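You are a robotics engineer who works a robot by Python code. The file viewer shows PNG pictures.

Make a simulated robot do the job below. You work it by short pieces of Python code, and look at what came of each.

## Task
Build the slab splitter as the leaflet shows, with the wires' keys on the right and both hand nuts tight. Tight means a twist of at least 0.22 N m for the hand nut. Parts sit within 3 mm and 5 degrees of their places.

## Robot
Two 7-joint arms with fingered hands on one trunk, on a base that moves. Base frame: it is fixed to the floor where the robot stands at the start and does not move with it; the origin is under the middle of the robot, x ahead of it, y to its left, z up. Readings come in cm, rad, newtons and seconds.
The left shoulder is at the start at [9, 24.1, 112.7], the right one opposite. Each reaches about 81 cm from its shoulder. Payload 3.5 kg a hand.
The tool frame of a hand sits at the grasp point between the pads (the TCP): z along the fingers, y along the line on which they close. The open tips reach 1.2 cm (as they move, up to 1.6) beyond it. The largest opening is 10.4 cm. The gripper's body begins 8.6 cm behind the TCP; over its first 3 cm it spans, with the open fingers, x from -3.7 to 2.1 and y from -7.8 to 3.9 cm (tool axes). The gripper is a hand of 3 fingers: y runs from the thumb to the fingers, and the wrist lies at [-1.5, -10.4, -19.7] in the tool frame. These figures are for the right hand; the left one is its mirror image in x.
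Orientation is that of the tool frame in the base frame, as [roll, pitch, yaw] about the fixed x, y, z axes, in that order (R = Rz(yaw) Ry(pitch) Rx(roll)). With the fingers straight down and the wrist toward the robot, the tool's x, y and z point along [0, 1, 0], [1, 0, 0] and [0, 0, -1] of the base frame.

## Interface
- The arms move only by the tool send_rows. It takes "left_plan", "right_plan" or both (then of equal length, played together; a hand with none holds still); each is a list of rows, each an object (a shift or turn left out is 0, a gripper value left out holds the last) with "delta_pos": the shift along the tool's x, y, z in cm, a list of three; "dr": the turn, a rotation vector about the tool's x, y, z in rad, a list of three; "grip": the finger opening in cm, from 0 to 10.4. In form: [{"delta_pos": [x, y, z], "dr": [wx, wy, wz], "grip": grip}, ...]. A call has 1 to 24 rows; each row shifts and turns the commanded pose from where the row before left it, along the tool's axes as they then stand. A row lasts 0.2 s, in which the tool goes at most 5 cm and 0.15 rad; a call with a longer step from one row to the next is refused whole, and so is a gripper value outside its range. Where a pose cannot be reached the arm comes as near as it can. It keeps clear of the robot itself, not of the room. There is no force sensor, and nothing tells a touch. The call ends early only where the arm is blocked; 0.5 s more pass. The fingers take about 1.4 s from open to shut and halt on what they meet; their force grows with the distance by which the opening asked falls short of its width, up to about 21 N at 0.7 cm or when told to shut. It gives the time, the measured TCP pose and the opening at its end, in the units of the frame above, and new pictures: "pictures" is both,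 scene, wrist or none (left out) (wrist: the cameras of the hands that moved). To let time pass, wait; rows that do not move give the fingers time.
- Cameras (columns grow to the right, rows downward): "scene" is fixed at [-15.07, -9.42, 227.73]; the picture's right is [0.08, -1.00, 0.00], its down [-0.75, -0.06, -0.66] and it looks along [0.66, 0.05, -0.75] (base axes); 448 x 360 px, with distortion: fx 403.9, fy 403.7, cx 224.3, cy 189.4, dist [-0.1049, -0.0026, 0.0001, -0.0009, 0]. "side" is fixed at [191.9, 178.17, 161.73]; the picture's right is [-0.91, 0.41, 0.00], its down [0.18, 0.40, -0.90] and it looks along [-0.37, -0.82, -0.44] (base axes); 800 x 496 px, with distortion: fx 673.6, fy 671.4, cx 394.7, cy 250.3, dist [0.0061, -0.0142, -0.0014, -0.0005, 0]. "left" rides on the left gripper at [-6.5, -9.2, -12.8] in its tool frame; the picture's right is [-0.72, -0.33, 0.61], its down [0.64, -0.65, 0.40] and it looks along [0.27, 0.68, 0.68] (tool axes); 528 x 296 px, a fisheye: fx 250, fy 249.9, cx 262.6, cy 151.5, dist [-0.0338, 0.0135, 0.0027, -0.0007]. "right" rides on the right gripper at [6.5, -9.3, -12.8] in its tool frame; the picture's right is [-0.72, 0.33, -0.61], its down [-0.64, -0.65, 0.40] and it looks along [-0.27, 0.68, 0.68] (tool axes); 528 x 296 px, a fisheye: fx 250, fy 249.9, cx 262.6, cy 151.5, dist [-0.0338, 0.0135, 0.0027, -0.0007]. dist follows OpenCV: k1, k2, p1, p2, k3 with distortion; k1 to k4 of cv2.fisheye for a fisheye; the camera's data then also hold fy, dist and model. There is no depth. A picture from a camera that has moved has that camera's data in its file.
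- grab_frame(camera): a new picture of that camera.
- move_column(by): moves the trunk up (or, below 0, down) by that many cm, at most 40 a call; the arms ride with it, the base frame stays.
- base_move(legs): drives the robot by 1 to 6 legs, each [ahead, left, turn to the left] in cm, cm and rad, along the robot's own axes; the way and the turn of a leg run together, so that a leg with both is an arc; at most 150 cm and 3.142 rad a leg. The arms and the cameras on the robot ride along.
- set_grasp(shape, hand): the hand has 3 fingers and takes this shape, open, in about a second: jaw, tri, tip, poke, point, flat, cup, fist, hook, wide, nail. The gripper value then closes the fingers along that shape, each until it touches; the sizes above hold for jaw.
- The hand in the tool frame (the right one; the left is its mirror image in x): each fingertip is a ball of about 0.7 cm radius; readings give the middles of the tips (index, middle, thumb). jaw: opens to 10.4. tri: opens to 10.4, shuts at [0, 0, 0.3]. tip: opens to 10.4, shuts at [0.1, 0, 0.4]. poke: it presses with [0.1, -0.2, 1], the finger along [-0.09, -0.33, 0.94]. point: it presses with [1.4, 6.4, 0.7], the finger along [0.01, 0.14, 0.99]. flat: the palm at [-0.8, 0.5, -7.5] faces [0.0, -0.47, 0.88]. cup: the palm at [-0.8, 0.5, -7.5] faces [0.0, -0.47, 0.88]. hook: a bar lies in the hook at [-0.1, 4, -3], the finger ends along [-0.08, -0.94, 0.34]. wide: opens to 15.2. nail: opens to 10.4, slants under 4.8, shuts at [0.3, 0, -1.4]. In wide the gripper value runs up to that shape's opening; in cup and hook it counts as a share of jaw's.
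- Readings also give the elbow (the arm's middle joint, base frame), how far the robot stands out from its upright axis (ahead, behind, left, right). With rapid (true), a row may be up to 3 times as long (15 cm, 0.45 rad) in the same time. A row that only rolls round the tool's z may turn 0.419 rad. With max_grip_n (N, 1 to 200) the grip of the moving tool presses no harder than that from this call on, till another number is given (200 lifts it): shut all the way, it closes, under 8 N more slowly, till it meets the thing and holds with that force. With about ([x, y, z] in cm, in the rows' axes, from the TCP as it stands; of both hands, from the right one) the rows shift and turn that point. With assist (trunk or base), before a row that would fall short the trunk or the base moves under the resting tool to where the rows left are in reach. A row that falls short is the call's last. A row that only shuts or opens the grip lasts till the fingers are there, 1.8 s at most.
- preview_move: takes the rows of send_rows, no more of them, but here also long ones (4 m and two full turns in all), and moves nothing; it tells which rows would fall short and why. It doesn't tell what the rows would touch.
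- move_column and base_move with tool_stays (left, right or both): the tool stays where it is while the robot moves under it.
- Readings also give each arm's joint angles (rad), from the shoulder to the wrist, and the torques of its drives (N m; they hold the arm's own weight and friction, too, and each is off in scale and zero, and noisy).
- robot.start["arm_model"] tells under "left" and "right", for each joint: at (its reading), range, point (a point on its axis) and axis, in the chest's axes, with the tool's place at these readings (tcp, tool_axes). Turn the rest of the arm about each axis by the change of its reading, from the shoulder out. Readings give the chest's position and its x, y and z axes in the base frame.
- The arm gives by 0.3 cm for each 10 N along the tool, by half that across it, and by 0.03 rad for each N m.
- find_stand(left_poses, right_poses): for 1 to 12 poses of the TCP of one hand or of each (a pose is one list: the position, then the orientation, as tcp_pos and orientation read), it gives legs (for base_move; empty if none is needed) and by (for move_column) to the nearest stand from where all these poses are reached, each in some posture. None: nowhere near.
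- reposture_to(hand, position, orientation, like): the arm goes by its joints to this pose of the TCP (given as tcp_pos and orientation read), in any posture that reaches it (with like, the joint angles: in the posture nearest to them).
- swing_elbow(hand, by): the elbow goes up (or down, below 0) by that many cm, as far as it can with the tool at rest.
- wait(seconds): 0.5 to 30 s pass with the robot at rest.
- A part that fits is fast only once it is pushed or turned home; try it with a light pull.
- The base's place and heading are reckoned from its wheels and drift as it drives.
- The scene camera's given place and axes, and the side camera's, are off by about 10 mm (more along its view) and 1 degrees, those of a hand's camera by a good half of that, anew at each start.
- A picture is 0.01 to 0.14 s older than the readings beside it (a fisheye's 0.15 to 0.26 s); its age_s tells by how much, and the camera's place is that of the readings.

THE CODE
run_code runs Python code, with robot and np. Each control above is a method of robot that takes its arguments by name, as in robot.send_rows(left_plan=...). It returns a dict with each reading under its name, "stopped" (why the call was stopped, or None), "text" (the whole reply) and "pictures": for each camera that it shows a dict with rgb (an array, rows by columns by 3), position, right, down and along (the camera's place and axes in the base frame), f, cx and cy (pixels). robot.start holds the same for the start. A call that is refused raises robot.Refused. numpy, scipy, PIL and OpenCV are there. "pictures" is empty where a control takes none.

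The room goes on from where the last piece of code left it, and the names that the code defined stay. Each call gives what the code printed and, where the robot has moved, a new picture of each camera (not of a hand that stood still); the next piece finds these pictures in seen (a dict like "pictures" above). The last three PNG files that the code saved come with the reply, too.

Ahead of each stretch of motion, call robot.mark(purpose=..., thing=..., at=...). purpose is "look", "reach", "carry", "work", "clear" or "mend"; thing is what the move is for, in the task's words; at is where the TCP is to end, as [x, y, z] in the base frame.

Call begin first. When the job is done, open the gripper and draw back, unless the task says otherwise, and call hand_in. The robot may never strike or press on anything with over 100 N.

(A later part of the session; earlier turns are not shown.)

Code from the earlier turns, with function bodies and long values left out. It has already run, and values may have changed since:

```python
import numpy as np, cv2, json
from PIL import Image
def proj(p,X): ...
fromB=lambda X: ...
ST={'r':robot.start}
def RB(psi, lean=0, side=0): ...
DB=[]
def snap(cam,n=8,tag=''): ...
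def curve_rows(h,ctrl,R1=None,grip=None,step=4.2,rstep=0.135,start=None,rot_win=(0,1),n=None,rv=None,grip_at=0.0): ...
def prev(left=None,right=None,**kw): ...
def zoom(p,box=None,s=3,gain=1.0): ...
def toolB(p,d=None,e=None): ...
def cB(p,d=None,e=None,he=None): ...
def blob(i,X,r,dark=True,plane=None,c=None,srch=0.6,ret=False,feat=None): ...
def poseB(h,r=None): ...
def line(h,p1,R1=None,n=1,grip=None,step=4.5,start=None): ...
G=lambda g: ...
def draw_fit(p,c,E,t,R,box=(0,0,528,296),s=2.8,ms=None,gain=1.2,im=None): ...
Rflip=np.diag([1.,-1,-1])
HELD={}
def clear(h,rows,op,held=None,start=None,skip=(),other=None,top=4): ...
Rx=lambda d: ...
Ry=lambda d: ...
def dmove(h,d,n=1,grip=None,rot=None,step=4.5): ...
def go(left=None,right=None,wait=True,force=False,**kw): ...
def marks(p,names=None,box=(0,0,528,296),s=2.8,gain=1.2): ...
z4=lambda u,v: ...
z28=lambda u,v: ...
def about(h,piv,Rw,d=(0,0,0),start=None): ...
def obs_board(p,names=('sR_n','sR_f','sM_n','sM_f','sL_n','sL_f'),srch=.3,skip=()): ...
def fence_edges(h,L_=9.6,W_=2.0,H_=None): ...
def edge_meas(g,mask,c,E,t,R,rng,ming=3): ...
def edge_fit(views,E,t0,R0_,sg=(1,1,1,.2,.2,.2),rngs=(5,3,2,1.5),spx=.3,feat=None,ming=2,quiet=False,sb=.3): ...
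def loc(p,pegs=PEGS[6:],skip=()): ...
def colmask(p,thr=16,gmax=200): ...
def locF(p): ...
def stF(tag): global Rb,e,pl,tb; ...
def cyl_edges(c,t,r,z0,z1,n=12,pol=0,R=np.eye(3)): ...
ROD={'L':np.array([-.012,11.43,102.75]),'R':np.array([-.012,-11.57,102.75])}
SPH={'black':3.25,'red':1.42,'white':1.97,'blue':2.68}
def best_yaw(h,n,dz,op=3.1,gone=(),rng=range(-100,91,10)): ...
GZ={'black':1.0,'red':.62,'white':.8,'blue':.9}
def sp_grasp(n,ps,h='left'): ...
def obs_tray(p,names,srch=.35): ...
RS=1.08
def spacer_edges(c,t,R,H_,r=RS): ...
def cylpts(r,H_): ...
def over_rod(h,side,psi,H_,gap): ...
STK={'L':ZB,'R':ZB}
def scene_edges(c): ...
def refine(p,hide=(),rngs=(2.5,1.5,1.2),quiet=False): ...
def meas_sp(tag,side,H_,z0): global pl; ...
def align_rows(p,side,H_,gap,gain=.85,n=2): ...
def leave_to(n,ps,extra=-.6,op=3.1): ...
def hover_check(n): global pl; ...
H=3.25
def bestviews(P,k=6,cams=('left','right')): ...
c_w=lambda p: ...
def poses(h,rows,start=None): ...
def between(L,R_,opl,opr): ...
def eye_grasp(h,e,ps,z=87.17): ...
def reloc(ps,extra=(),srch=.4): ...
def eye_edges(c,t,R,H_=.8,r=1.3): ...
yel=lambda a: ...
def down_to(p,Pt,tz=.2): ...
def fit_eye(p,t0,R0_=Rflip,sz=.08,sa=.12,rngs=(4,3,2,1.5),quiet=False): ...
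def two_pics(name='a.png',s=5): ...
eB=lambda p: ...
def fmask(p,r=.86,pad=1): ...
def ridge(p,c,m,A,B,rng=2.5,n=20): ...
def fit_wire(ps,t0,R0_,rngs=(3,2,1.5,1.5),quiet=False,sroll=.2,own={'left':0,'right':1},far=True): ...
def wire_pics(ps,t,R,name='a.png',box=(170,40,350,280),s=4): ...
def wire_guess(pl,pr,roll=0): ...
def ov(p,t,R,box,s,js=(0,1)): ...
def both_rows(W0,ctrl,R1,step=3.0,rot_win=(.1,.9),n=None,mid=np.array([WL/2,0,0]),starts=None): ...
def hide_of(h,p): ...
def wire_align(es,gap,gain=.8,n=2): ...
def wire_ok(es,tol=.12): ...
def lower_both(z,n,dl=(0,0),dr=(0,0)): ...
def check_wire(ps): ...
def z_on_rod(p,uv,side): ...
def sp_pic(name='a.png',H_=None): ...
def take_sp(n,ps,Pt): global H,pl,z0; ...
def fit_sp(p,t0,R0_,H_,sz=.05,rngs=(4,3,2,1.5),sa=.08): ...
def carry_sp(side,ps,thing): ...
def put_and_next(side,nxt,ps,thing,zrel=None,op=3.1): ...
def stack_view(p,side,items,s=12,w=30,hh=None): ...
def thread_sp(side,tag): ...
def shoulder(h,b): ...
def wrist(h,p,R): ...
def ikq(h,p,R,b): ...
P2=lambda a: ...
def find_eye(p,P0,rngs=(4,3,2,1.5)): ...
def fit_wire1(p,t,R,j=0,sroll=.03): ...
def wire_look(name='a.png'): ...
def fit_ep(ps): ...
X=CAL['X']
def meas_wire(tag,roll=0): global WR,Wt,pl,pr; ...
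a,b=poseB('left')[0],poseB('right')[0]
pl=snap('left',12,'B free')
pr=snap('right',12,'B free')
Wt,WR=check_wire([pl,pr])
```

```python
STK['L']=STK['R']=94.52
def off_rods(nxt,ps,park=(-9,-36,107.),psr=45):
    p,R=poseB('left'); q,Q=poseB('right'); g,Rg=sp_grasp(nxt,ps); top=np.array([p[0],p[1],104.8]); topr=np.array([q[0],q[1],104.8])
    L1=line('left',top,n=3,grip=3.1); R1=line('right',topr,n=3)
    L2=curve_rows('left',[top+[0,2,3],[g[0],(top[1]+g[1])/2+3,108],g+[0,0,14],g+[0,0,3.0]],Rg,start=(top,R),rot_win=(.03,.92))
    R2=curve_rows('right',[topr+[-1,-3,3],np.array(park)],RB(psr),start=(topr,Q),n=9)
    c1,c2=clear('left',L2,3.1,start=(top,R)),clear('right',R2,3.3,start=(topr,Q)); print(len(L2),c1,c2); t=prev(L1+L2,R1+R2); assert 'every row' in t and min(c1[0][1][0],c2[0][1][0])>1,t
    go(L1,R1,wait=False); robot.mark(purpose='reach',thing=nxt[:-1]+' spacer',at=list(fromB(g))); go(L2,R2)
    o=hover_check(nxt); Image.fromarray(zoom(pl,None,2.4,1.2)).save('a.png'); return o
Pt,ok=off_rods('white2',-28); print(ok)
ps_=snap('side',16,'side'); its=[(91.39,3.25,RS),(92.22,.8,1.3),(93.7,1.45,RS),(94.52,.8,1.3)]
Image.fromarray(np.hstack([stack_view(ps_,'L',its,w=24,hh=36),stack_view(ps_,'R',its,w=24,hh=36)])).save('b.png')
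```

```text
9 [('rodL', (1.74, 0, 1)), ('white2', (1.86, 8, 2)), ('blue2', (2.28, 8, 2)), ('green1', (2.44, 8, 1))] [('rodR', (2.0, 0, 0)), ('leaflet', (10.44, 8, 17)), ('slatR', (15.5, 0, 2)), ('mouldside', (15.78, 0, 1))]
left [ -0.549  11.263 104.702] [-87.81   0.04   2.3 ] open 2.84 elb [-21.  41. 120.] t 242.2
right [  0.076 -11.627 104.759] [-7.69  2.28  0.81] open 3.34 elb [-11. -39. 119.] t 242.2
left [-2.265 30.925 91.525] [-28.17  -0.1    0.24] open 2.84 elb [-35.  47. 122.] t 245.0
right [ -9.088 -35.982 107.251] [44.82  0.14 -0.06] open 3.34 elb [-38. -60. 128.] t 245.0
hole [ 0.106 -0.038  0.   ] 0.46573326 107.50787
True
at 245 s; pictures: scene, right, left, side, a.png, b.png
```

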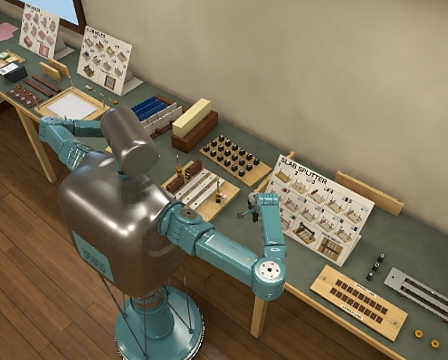

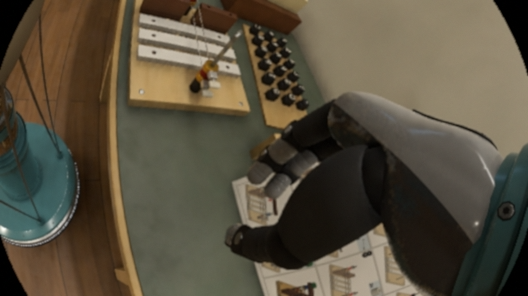

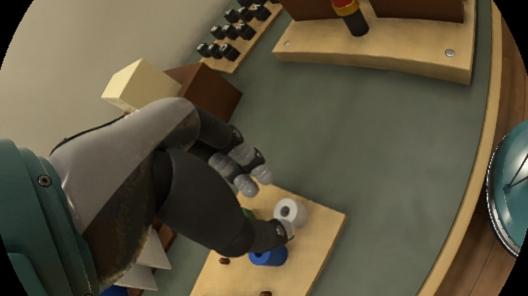

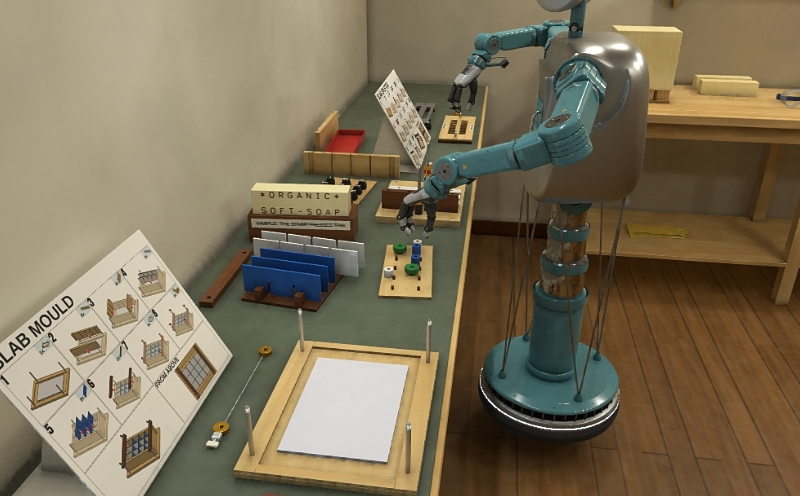

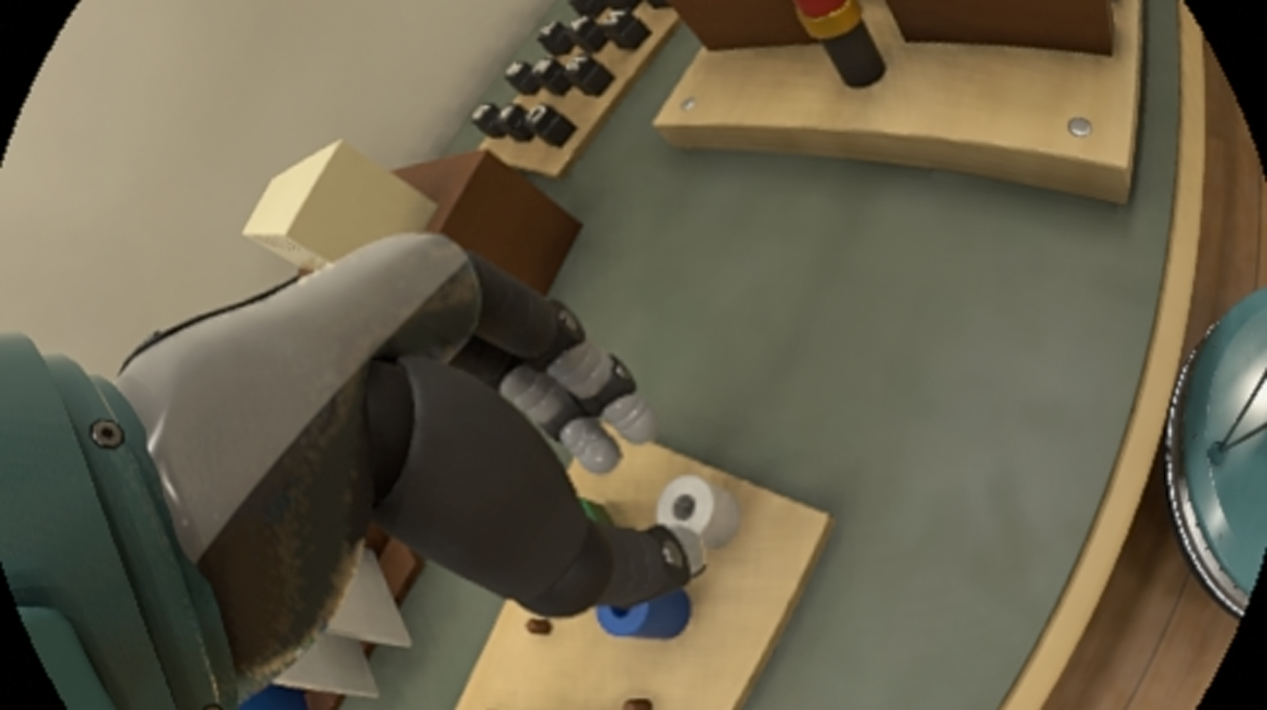

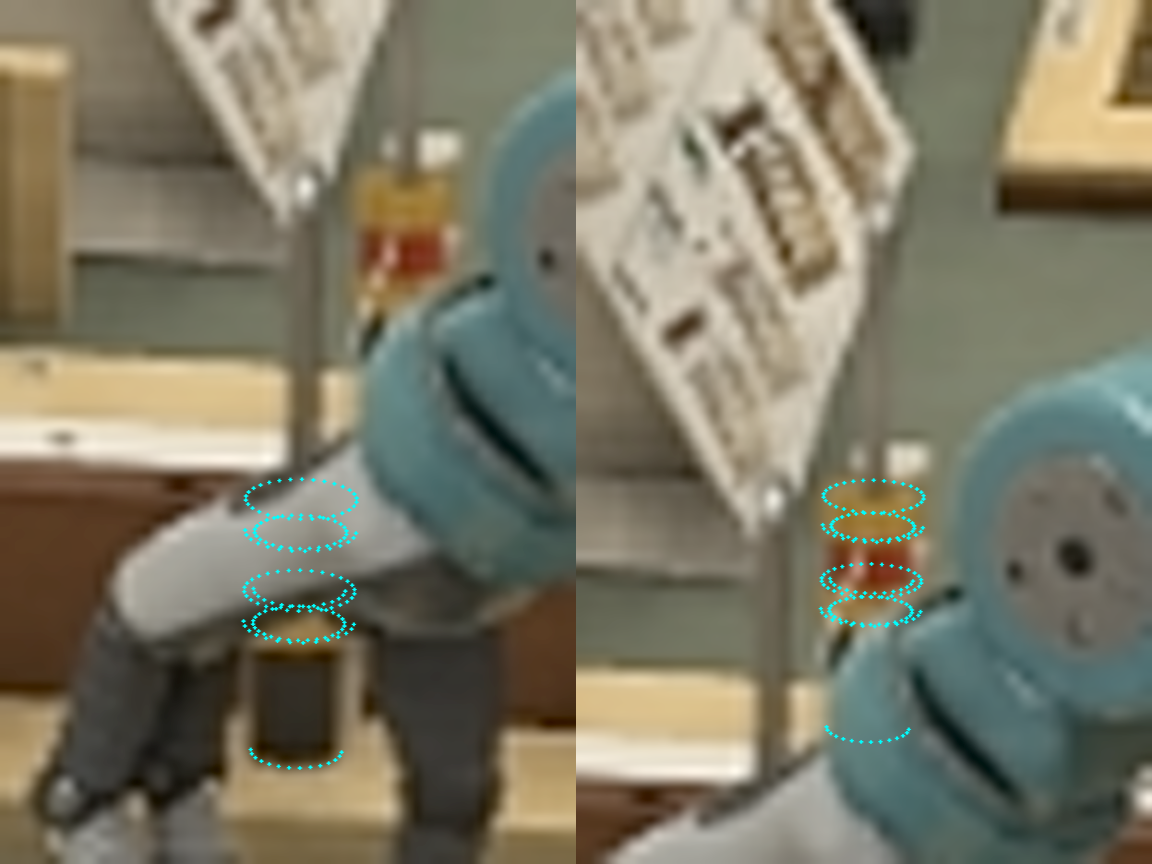

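```python
SPH['white']=2.02
take_sp('white2',-28,Pt); HELD['left']=fit_sp(pl,HELD['left'][0],Rflip,H,sa=.02); z0=HELD['left'][0][2]
t=HELD['left'][0]; assert abs(t[0]-.3)<.3 and abs(t[1])<.35 and .9<ST['r']['left_opening']<1.6
HELD['left']=(t+[0,.12,0],HELD['left'][1]@Rx(1))
def carry_sp(side,ps,thing):
    pT,RT=over_rod('left',side,ps,H,.7); p,R=poseB('left'); p1=p+[0,0,3]
    if side=='R': ctrl=[p+[0,0,22],[p[0],p[1]-5,113],[pT[0]-3,11,110.5],pT+[0,5,4],pT]
    else: ctrl=[p+[0,0,20],[p[0],(p[1]+pT[1])/2+2,111],pT+[0,5,3.5],pT]
    rows=curve_rows('left',ctrl,RT,rot_win=(.05,.9),start=(p1,R)); c_=clear('left',rows[:-1],1.2,held=(cylpts(RS,H),HELD['left']),skip=('tray','table'),start=(p1,R)); rows=line('left',p1)+rows; print(len(rows),c_,min(between(rows,[],1.2,3.3)))
    assert c_[0][1][0]>1
    robot.mark(purpose='carry',thing=thing,at=list(fromB(np.array([pT[0],pT[1],max(96.5,STK[side]+H+z0)])))); go(rows)
    e,o=meas_sp(thing+' over '+side,side,H,z0); sp_pic(); return e
e=carry_sp('R',-28,'white spacer')
```

```text
left [-1.938 30.883 88.07 ] [-28.18  -0.1    0.22] open 1.09 elb [-33.  46. 121.] t 247.5
[ 0.255 -0.201 -0.594]
fit n [50] med px 0.12 bias 0.32 sd [0.025 0.036 0.046] [0.82 0.49 0.06]
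left in hand [ 0.388  0.107 -0.6  ] [-0.32  1.13 -0.  ] bottom [0.428 0.118 1.419]
fit n [49] med px 0.11 bias 0.32 sd [0.025 0.036 0.046] [0.72 0.47 0.06]
left in hand [ 0.387  0.105 -0.601] [-0.23  1.07 -0.  ] bottom [0.424 0.114 1.418]
15 [('blue2', (2.59, 0, 25)), ('green1', (3.17, 0, 23)), ('rodR', (3.24, 12, 0)), ('rodL', (5.85, 8, 23))] 17.9
left [  0.074 -11.588 104.921] [-27.65   0.99  -1.39] open 1.11 elb [-11.  22. 118.] t 251.6
fit n [47] med px 0.12 bias 0.27 sd [0.029 0.042 0.055] [0.9  0.54 0.06]
left in hand [ 0.437  0.079 -0.607] [ 0.5   0.78 -0.01] bottom [0.464 0.061 1.413]
 refine 143 n 82 med 0.16 [-0.089 -0.013 -0.024  0.001  0.001  0.001] sd [0.042 0.014 0.041]
bottom - rod tip [0.295 0.253 0.737] axis [-0.002  0.013  1.   ]
at 252 s; pictures: scene, left, side, a.png
```

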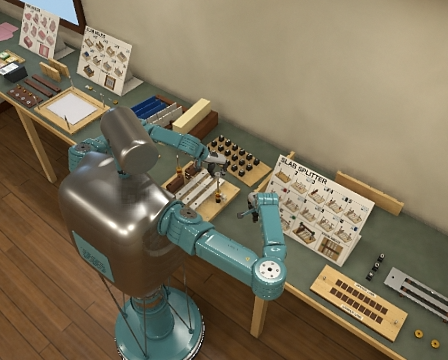

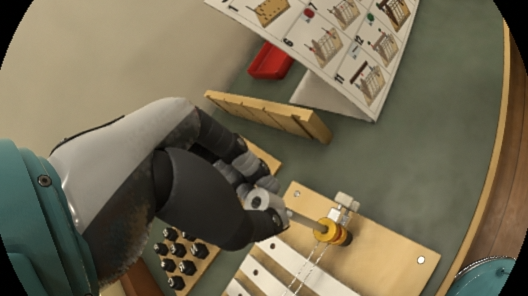

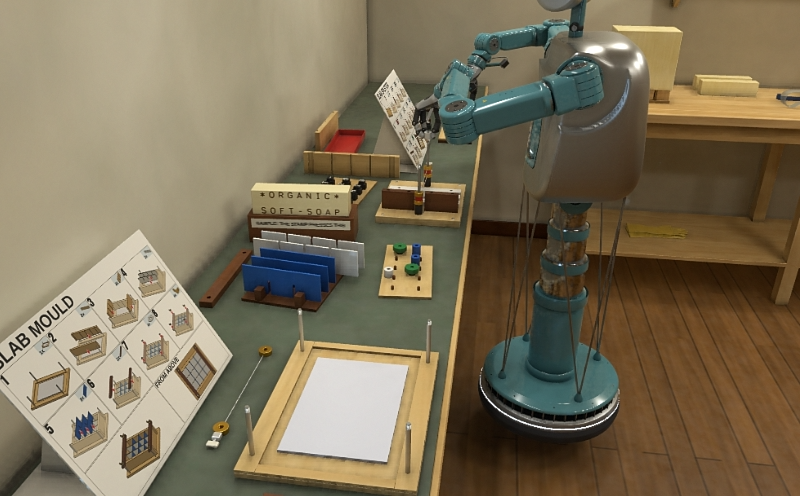

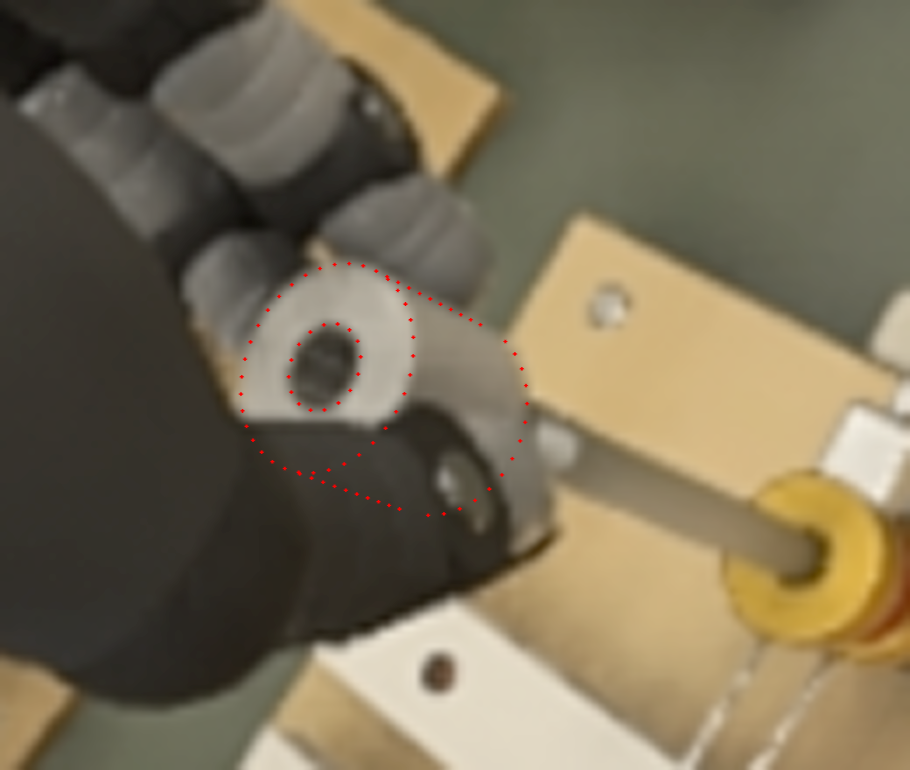

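```python
e=thread_sp('R','white2')
```

```text
left [ -0.295 -11.733 104.436] [-27.72   0.71  -0.73] open 1.11 elb [-11.  22. 118.] t 252.9
fit n [49] med px 0.10 bias 0.26 sd [0.028 0.041 0.054] [0.89 0.5  0.06]
left in hand [ 0.435  0.074 -0.61 ] [ 0.35  0.67 -0.01] bottom [0.459 0.062 1.41 ]
 refine 144 n 70 med 0.14 [-0.024 -0.058 -0.002 -0.     0.     0.   ] sd [0.043 0.016 0.041]
bottom - rod tip [-0.065  0.11   0.295] axis [-0.005  0.004  1.   ]
left [ -0.399 -11.8   103.806] [-27.61   0.89  -0.65] open 1.17 elb [-11.  22. 118.] t 254.5
fit n [43] med px 0.20 bias 0.20 sd [0.03  0.045 0.056] [1.11 0.6  0.06]
left in hand [ 0.597 -0.043 -0.655] [-6.65  1.08  0.04] bottom [0.635 0.191 1.351]
 refine 145 n 67 med 0.14 [-0.021 -0.061  0.002 -0.     0.     0.   ] sd [0.043 0.016 0.041]
bottom - rod tip [ 0.087  0.163 -0.302] axis [-0.12   0.054  0.991]
at 255 s; pictures: scene, left, side, a.png
```

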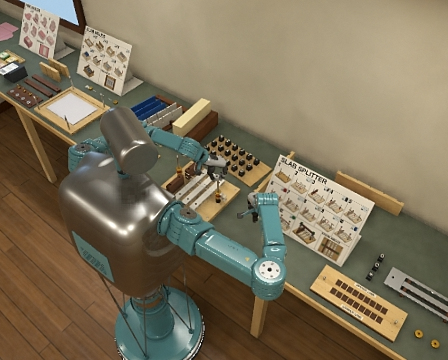

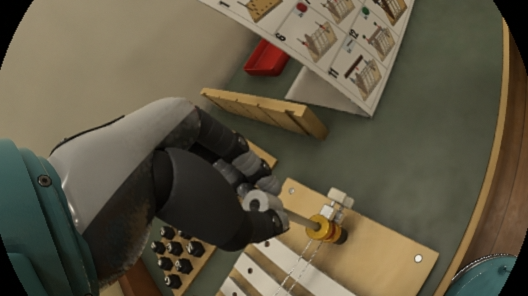

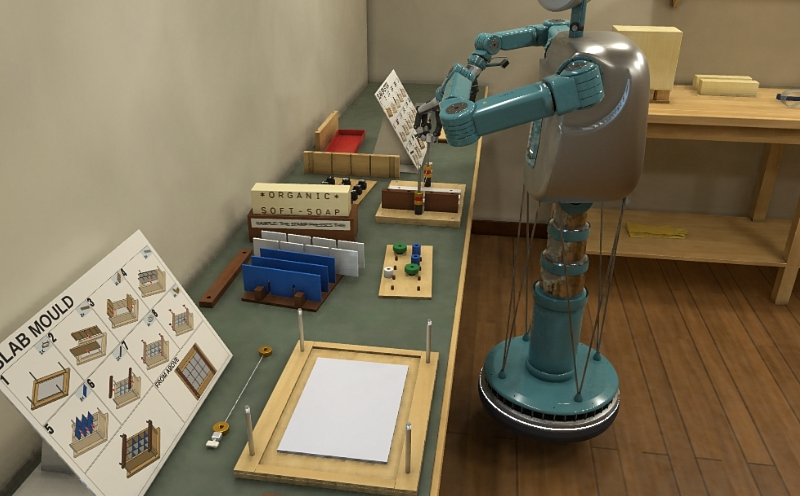

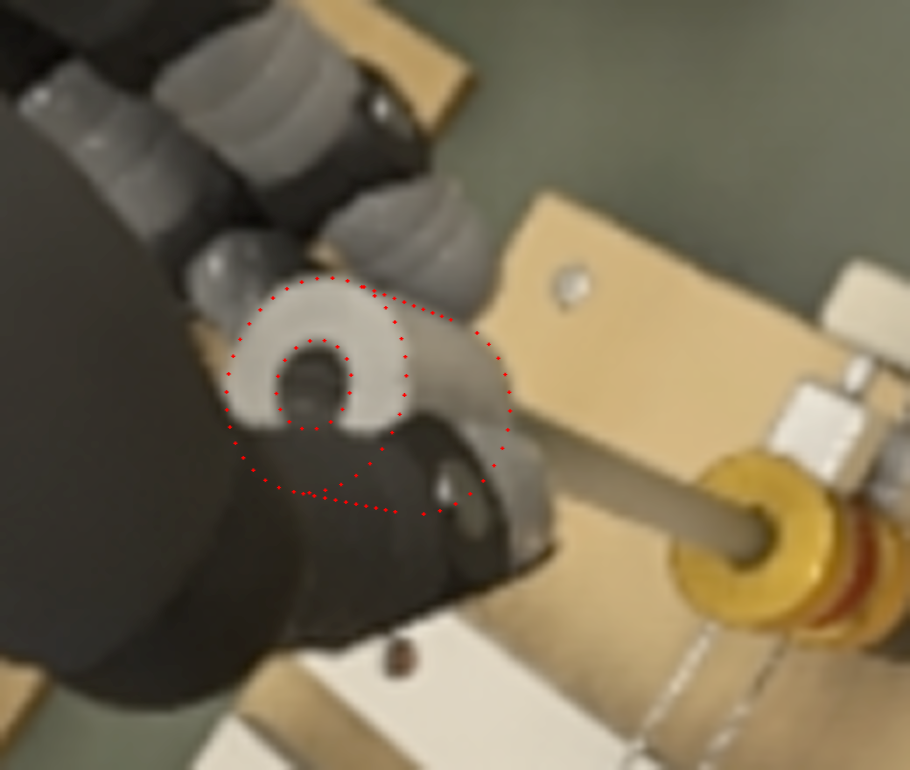

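```python
robot.mark(purpose='mend',thing='white spacer',at=list(fromB(poseB('left')[0]+[.3,-.12,0])))
go(dmove('left',[.28,-.12,.75],n=3))
e,o=meas_sp('white2 eased','R',H,z0-.03); sp_pic()
```

```text
left [ -0.054 -11.955 103.819] [-27.66   0.4   -0.5 ] open 1.13 elb [-11.  22. 118.] t 256.1
fit n [45] med px 0.17 bias 0.27 sd [0.03  0.044 0.056] [1.   0.55 0.06]
left in hand [ 0.508  0.106 -0.645] [-2.26  0.26  0.04] bottom [0.517 0.186 1.373]
 refine 146 n 69 med 0.12 [-0.06   0.035 -0.002  0.001  0.001  0.001] sd [0.042 0.016 0.041]
bottom - rod tip [ 0.258 -0.036 -0.353] axis [-0.038  0.025  0.999]
at 256 s; pictures: scene, side, a.png
```

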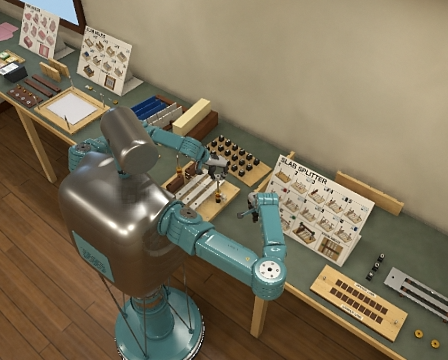

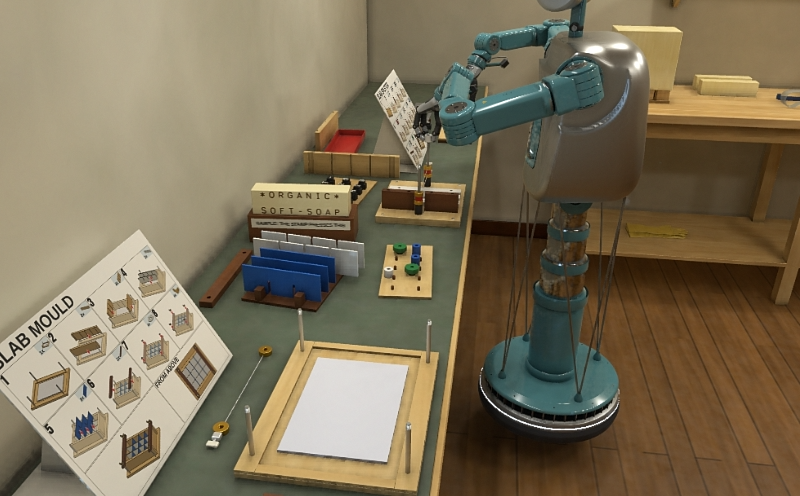

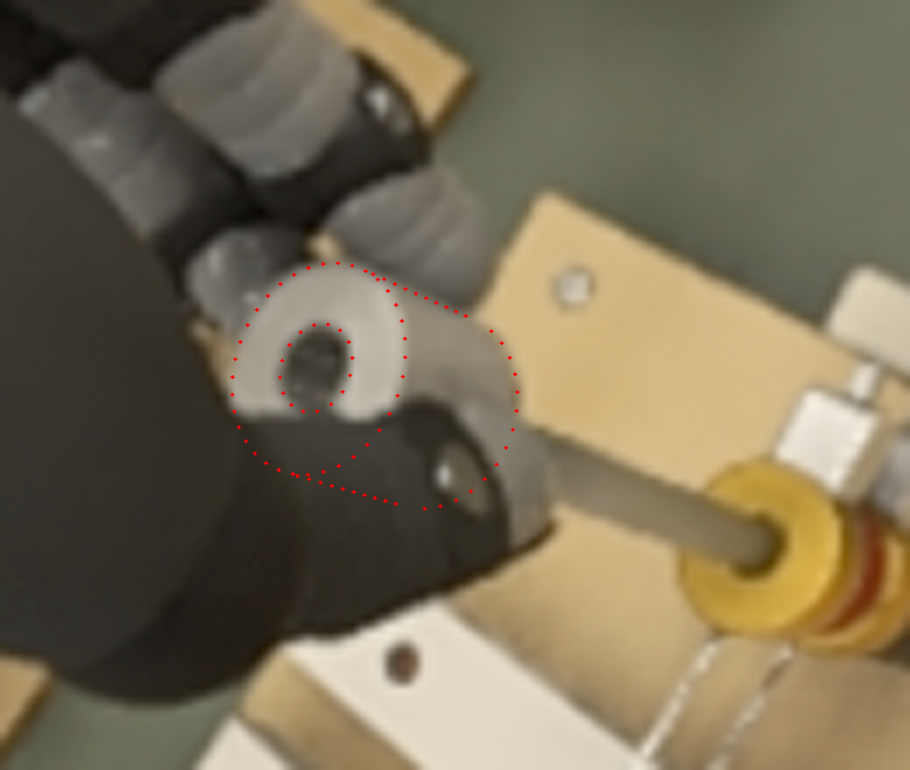

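```python
for i in(143,144,145,146):
    p=DB[i]; t,R=fit_sp(p,np.array([.45,.05,-.7]),HELD['left'][1],H,sz=.5); P_,R_=toolB(p); print('   ->',P_+R_@(t+R@[0,0,-H])-ROD['R'],p['r']['left_fingertips'])
pr=snap('right',16,'white2 look'); ps_=snap('side',16,'side')
ims=[]
for p in(pr,ps_):
    c=cB(p); u=proj(c,[ROD['R']])[0]; box=(int(u[0]-24),int(max(u[1]-24,0)),int(u[0]+24),int(max(u[1]-24,0)+48)); im=zoom(p,box,16,1.4)
    for a in proj(c,[ROD['R']-[0,0,k] for k in range(8)]): cv2.circle(im,tuple((((a-box[:2]+.5)*16-.5)*16).astype(int).tolist()),40,(255,0,0),-1,cv2.LINE_AA,4)
    ims.append(im)
Image.fromarray(np.hstack(ims)).save('a.png')
```

```text
fit n [47] med px 0.12 bias 0.27 sd [0.067 0.098 0.131] [1.03 0.53 0.06]
left in hand [ 0.417  0.05  -0.646] [0.68 0.78 0.02] bottom [0.444 0.026 1.374]
   -> [0.254 0.253 0.776] [[-0.61, 1.05, 0.39], [1.11, 1.27, 0.42], [-0.05, -1.54, 0.38]]
fit n [47] med px 0.12 bias 0.27 sd [0.067 0.098 0.131] [1.04 0.51 0.06]
left in hand [ 0.429  0.064 -0.624] [0.4  0.78 0.02] bottom [0.456 0.05  1.395]
   -> [-0.077  0.114  0.309] [[-0.61, 1.05, 0.39], [1.11, 1.27, 0.42], [-0.05, -1.54, 0.38]]
fit n [19] med px 0.14 bias 0.18 sd [0.163 0.251 0.335] [2.39 1.37 0.06]
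left in hand [ 0.428 -0.307 -0.914] [-7.51  2.04  0.  ] bottom [ 0.5   -0.043  1.087]
   -> [-0.185  0.156 -0.04 ] [[-0.74, 0.87, 0.27], [1.12, 1.22, 0.33], [0.02, -1.53, 0.33]]
fit n [43] med px 0.11 bias 0.26 sd [0.074 0.11  0.142] [1.21 0.56 0.06]
left in hand [ 0.444  0.003 -0.776] [-2.    0.14  0.04] bottom [0.449 0.074 1.243]
   -> [ 0.126 -0.044 -0.222] [[-0.7, 1.1, 0.34], [1.18, 1.45, 0.39], [-0.07, -1.49, 0.25]]
at 256 s; pictures: a.png
```

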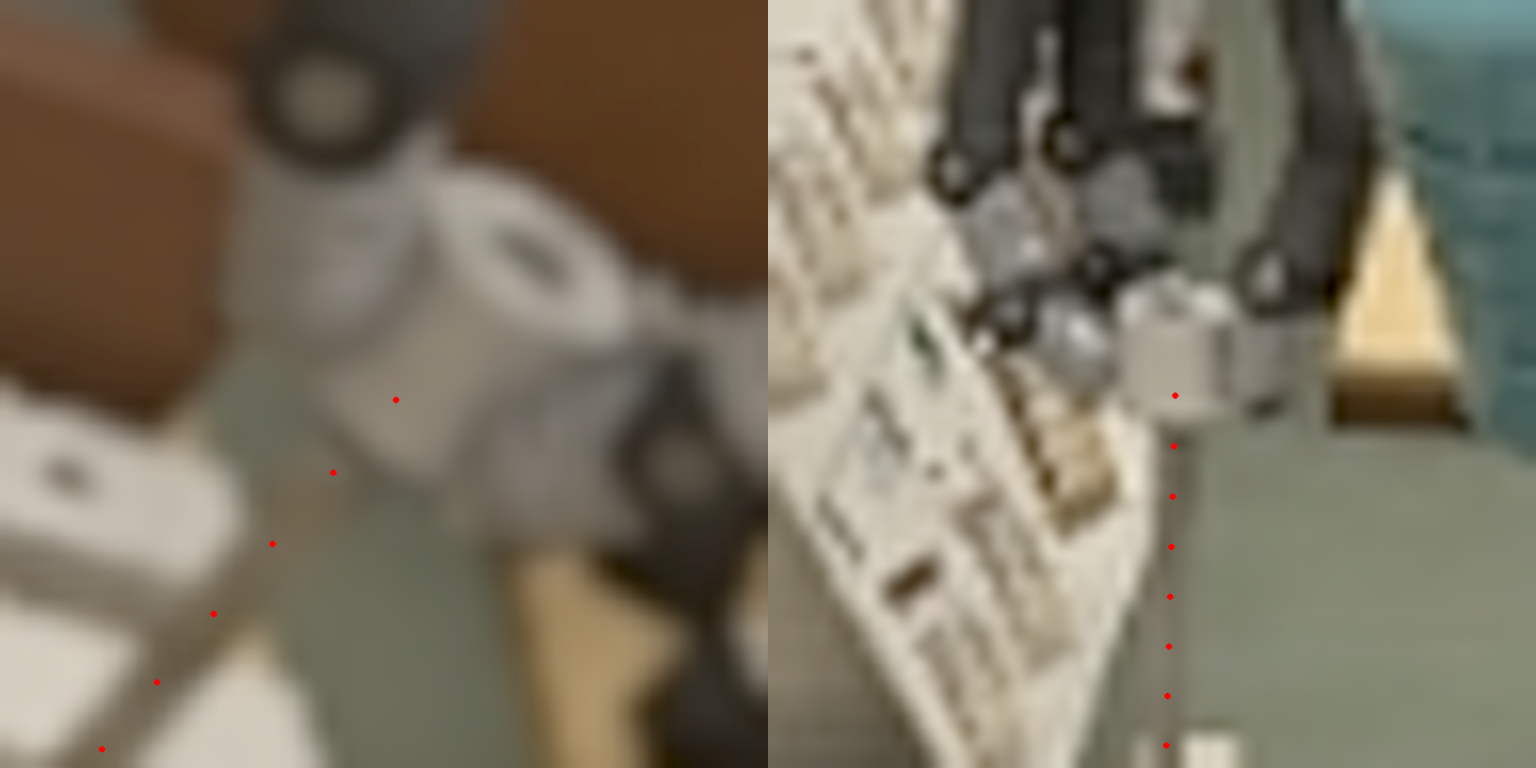

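```python
z0=-.85; HELD['left']=(np.array([.41,-.05,z0]),HELD['left'][1])
za=poseB('left')[0][2]
go(dmove('left',[-.03,0,-.9],n=3)); print('went',poseB('left')[0][2]-za)
e,o=meas_sp('white2 in','R',H,z0); sp_pic()
```

```text
left [ -0.088 -12.067 103.089] [-27.67   0.37  -0.57] open 1.12 elb [-12.  22. 118.] t 257.7
went -0.7300633030223196
fit n [44] med px 0.11 bias 0.21 sd [0.03  0.044 0.056] [1.   0.57 0.06]
left in hand [ 0.427 -0.007 -0.849] [-0.69  2.37 -0.01] bottom [0.511 0.017 1.17 ]
 refine 149 n 62 med 0.15 [-0.054  0.078 -0.011  0.     0.001  0.001] sd [0.043 0.017 0.041]
bottom - rod tip [ 0.115 -0.039 -0.825] axis [-0.031 -0.019  0.999]
at 258 s; pictures: scene, left, side, a.png
```

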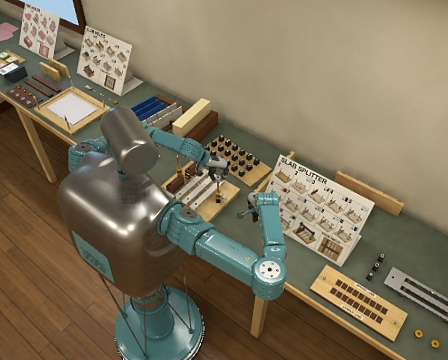

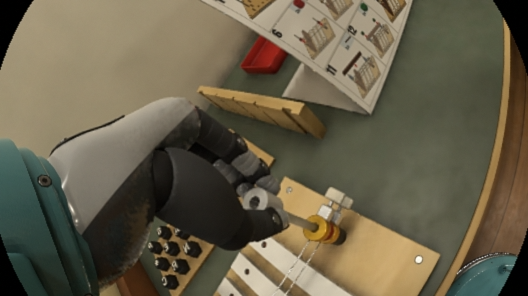

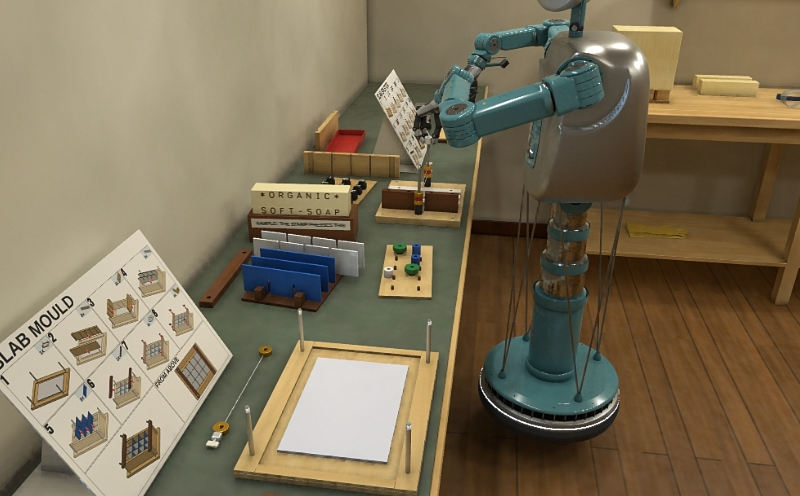

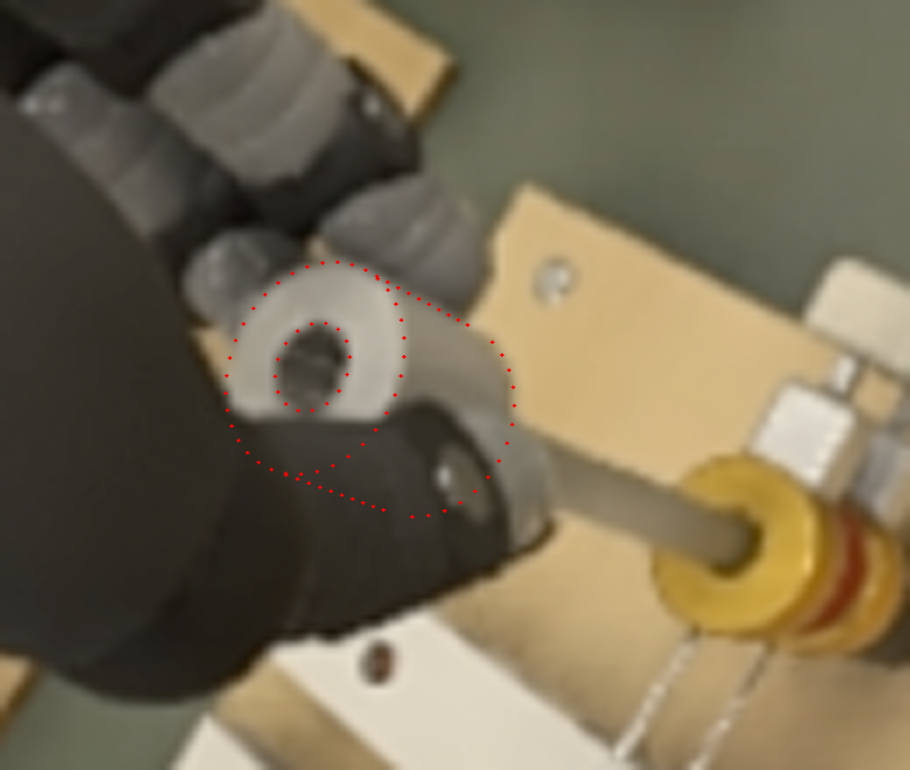

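```python
robot.mark(purpose='carry',thing='white spacer',at=list(fromB(np.array([-.1,-12,96.6]))))
za=poseB('left')[0][2]; go(dmove('left',[-.07,.06,-1.6],n=2)); dz=poseB('left')[0][2]-za; print(dz); assert dz<-1.3
Pt,ok=put_and_next('R','white1',38,'white spacer',zrel=96.4); print(ok)
```

```text
left [ -0.161 -11.828 101.341] [-27.66   0.38  -0.53] open 1.11 elb [-12.  22. 117.] t 259.0
-1.748133368353308
left [ -0.228 -11.934  96.315] [-27.65   0.39  -0.62] open 1.1 elb [-13.  22. 114.] t 259.9
left [ -0.235 -11.826 104.702] [-27.67   0.39  -0.59] open 3.03 elb [-11.  22. 118.] t 262.0
16 [('rodR', (1.8, 0, 0)), ('white1', (1.82, 15, 2)), ('divid', (2.19, 15, 5)), ('green2', (2.25, 15, 2))]
left [ 3.429 47.634 91.214] [37.94  0.3  -0.13] open 3.03 elb [-32.  46. 121.] t 266.2
hole [-0.843  0.813  0.   ] 0.60970616 63.02925
False
at 266 s; pictures: scene, left, side, a.png
```

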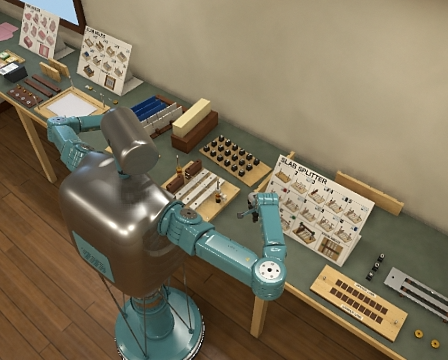

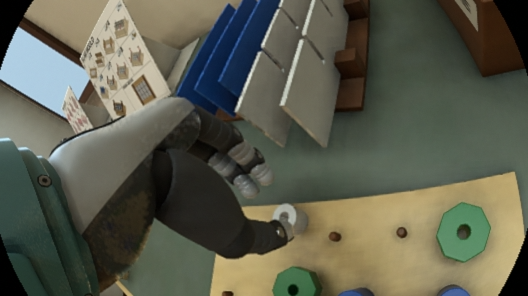

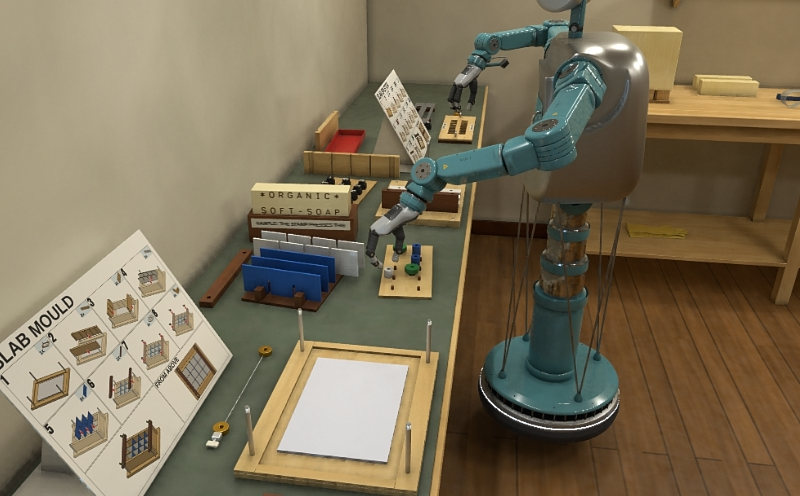

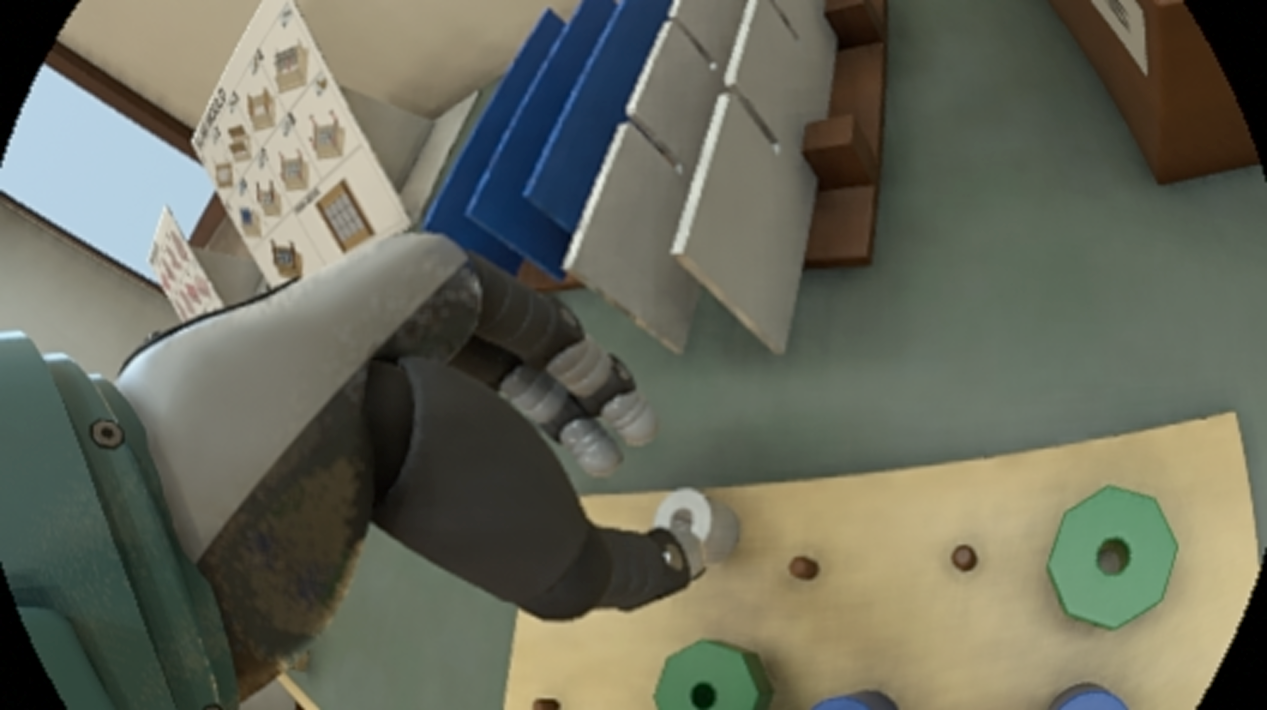

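```python
def find_sp(p,n):
    c=cB(p); t=X[n].copy(); H_=SPH[n[:-1]]
    for k in range(2): t,R=edge_fit([(p,c,fmask(p))],spacer_edges(c,t,np.eye(3),H_),np.r_[t[:2],X[n][2]],np.eye(3),sg=(.4,.4,.04,.002,.002,.001),rngs=(3,2,1.5) if k==0 else (1.5,),quiet=k==0)
    P_,R_=toolB(p); print(' ',n,'off',t-X[n],'in tool',R_.T@(t-P_)); Image.fromarray(draw_fit(p,c,spacer_edges(c,t,np.eye(3),H_),t,np.eye(3),box=(220,150,350,260),s=7,gain=1.2)).save('a.png'); return t
Pt=find_sp(pl,'white1')
for n in('green1','green2'): print(n,blob(pl['id'],X[n],.45,ret=True,srch=.5)[0]-X[n])
```

```text
fit n [45] med px 0.16 bias 0.26 sd [0.011 0.025 0.036] [0.11 0.11 0.06]
  white1 off [0.009 0.036 0.038] in tool [ 0.384 -0.425  2.492]
green1 [ 0.058 -0.062  0.   ]
green2 [-0.776 -0.129  0.   ]
at 266 s; pictures: a.png
```

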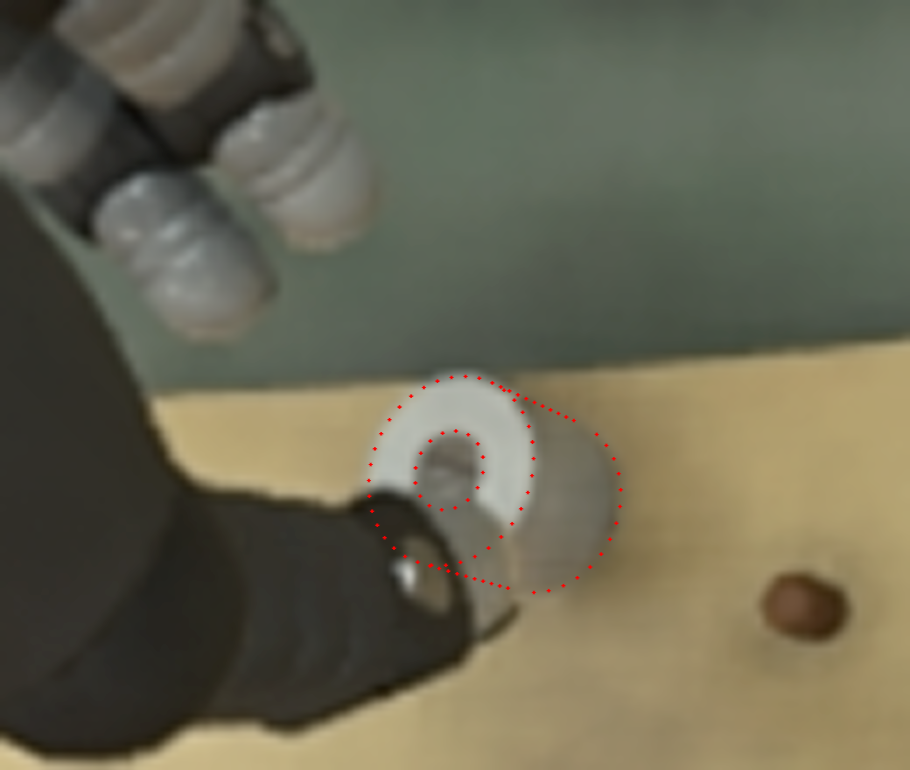

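```python
take_sp('white1',38,Pt); HELD['left']=fit_sp(pl,HELD['left'][0],Rflip,H,sa=.02); z0=HELD['left'][0][2]
t=HELD['left'][0]; assert abs(t[0]-.3)<.3 and abs(t[1])<.35 and .9<ST['r']['left_opening']<1.6
e=carry_sp('L',-5,'white spacer')
pr=snap('right',12,'white R'); its.append((96.54,2.02,RS)); Image.fromarray(np.hstack([stack_view(pr,'R',its,w=36),stack_view(pl,'R',its,w=36)[:864]])).save('b.png')
```

```text
left [ 2.859 47.427 88.266] [38.01 -0.23 -0.07] open 1.36 elb [-31.  46. 120.] t 269.2
[ 0.229  0.183 -0.415]
fit n [52] med px 0.16 bias 0.20 sd [0.023 0.036 0.044] [0.84 0.47 0.06]
left in hand [ 0.295  0.27  -0.367] [-1.19 -0.15 -0.  ] bottom [0.289 0.312 1.652]
fit n [51] med px 0.17 bias 0.17 sd [0.023 0.036 0.044] [0.75 0.46 0.06]
left in hand [ 0.313  0.298 -0.33 ] [-1.15 -0.22 -0.  ] bottom [0.305 0.339 1.69 ]
13 [('tp2', (3.09, 0, 23)), ('rodL', (3.11, 10, 31)), ('divid', (3.14, 0, 5)), ('green2', (3.6, 0, 2))] 35.9
left [ -0.42   11.033 105.055] [-5.12 -1.25  0.26] open 1.35 elb [-19.  39. 119.] t 272.9
fit n [56] med px 0.22 bias 0.17 sd [0.027 0.039 0.05 ] [0.85 0.56 0.06]
left in hand [ 0.316  0.316 -0.364] [ 0.    0.31 -0.  ] bottom [0.327 0.316 1.656]
 refine 152 n 239 med 0.16 [ 0.003 -0.053 -0.003  0.     0.001 -0.001] sd [0.02  0.017 0.028]
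bottom - rod tip [-0.097 -0.114  0.715] axis [ 0.022 -0.012  1.   ]
at 273 s; pictures: scene, left, side, a.png, b.png
```

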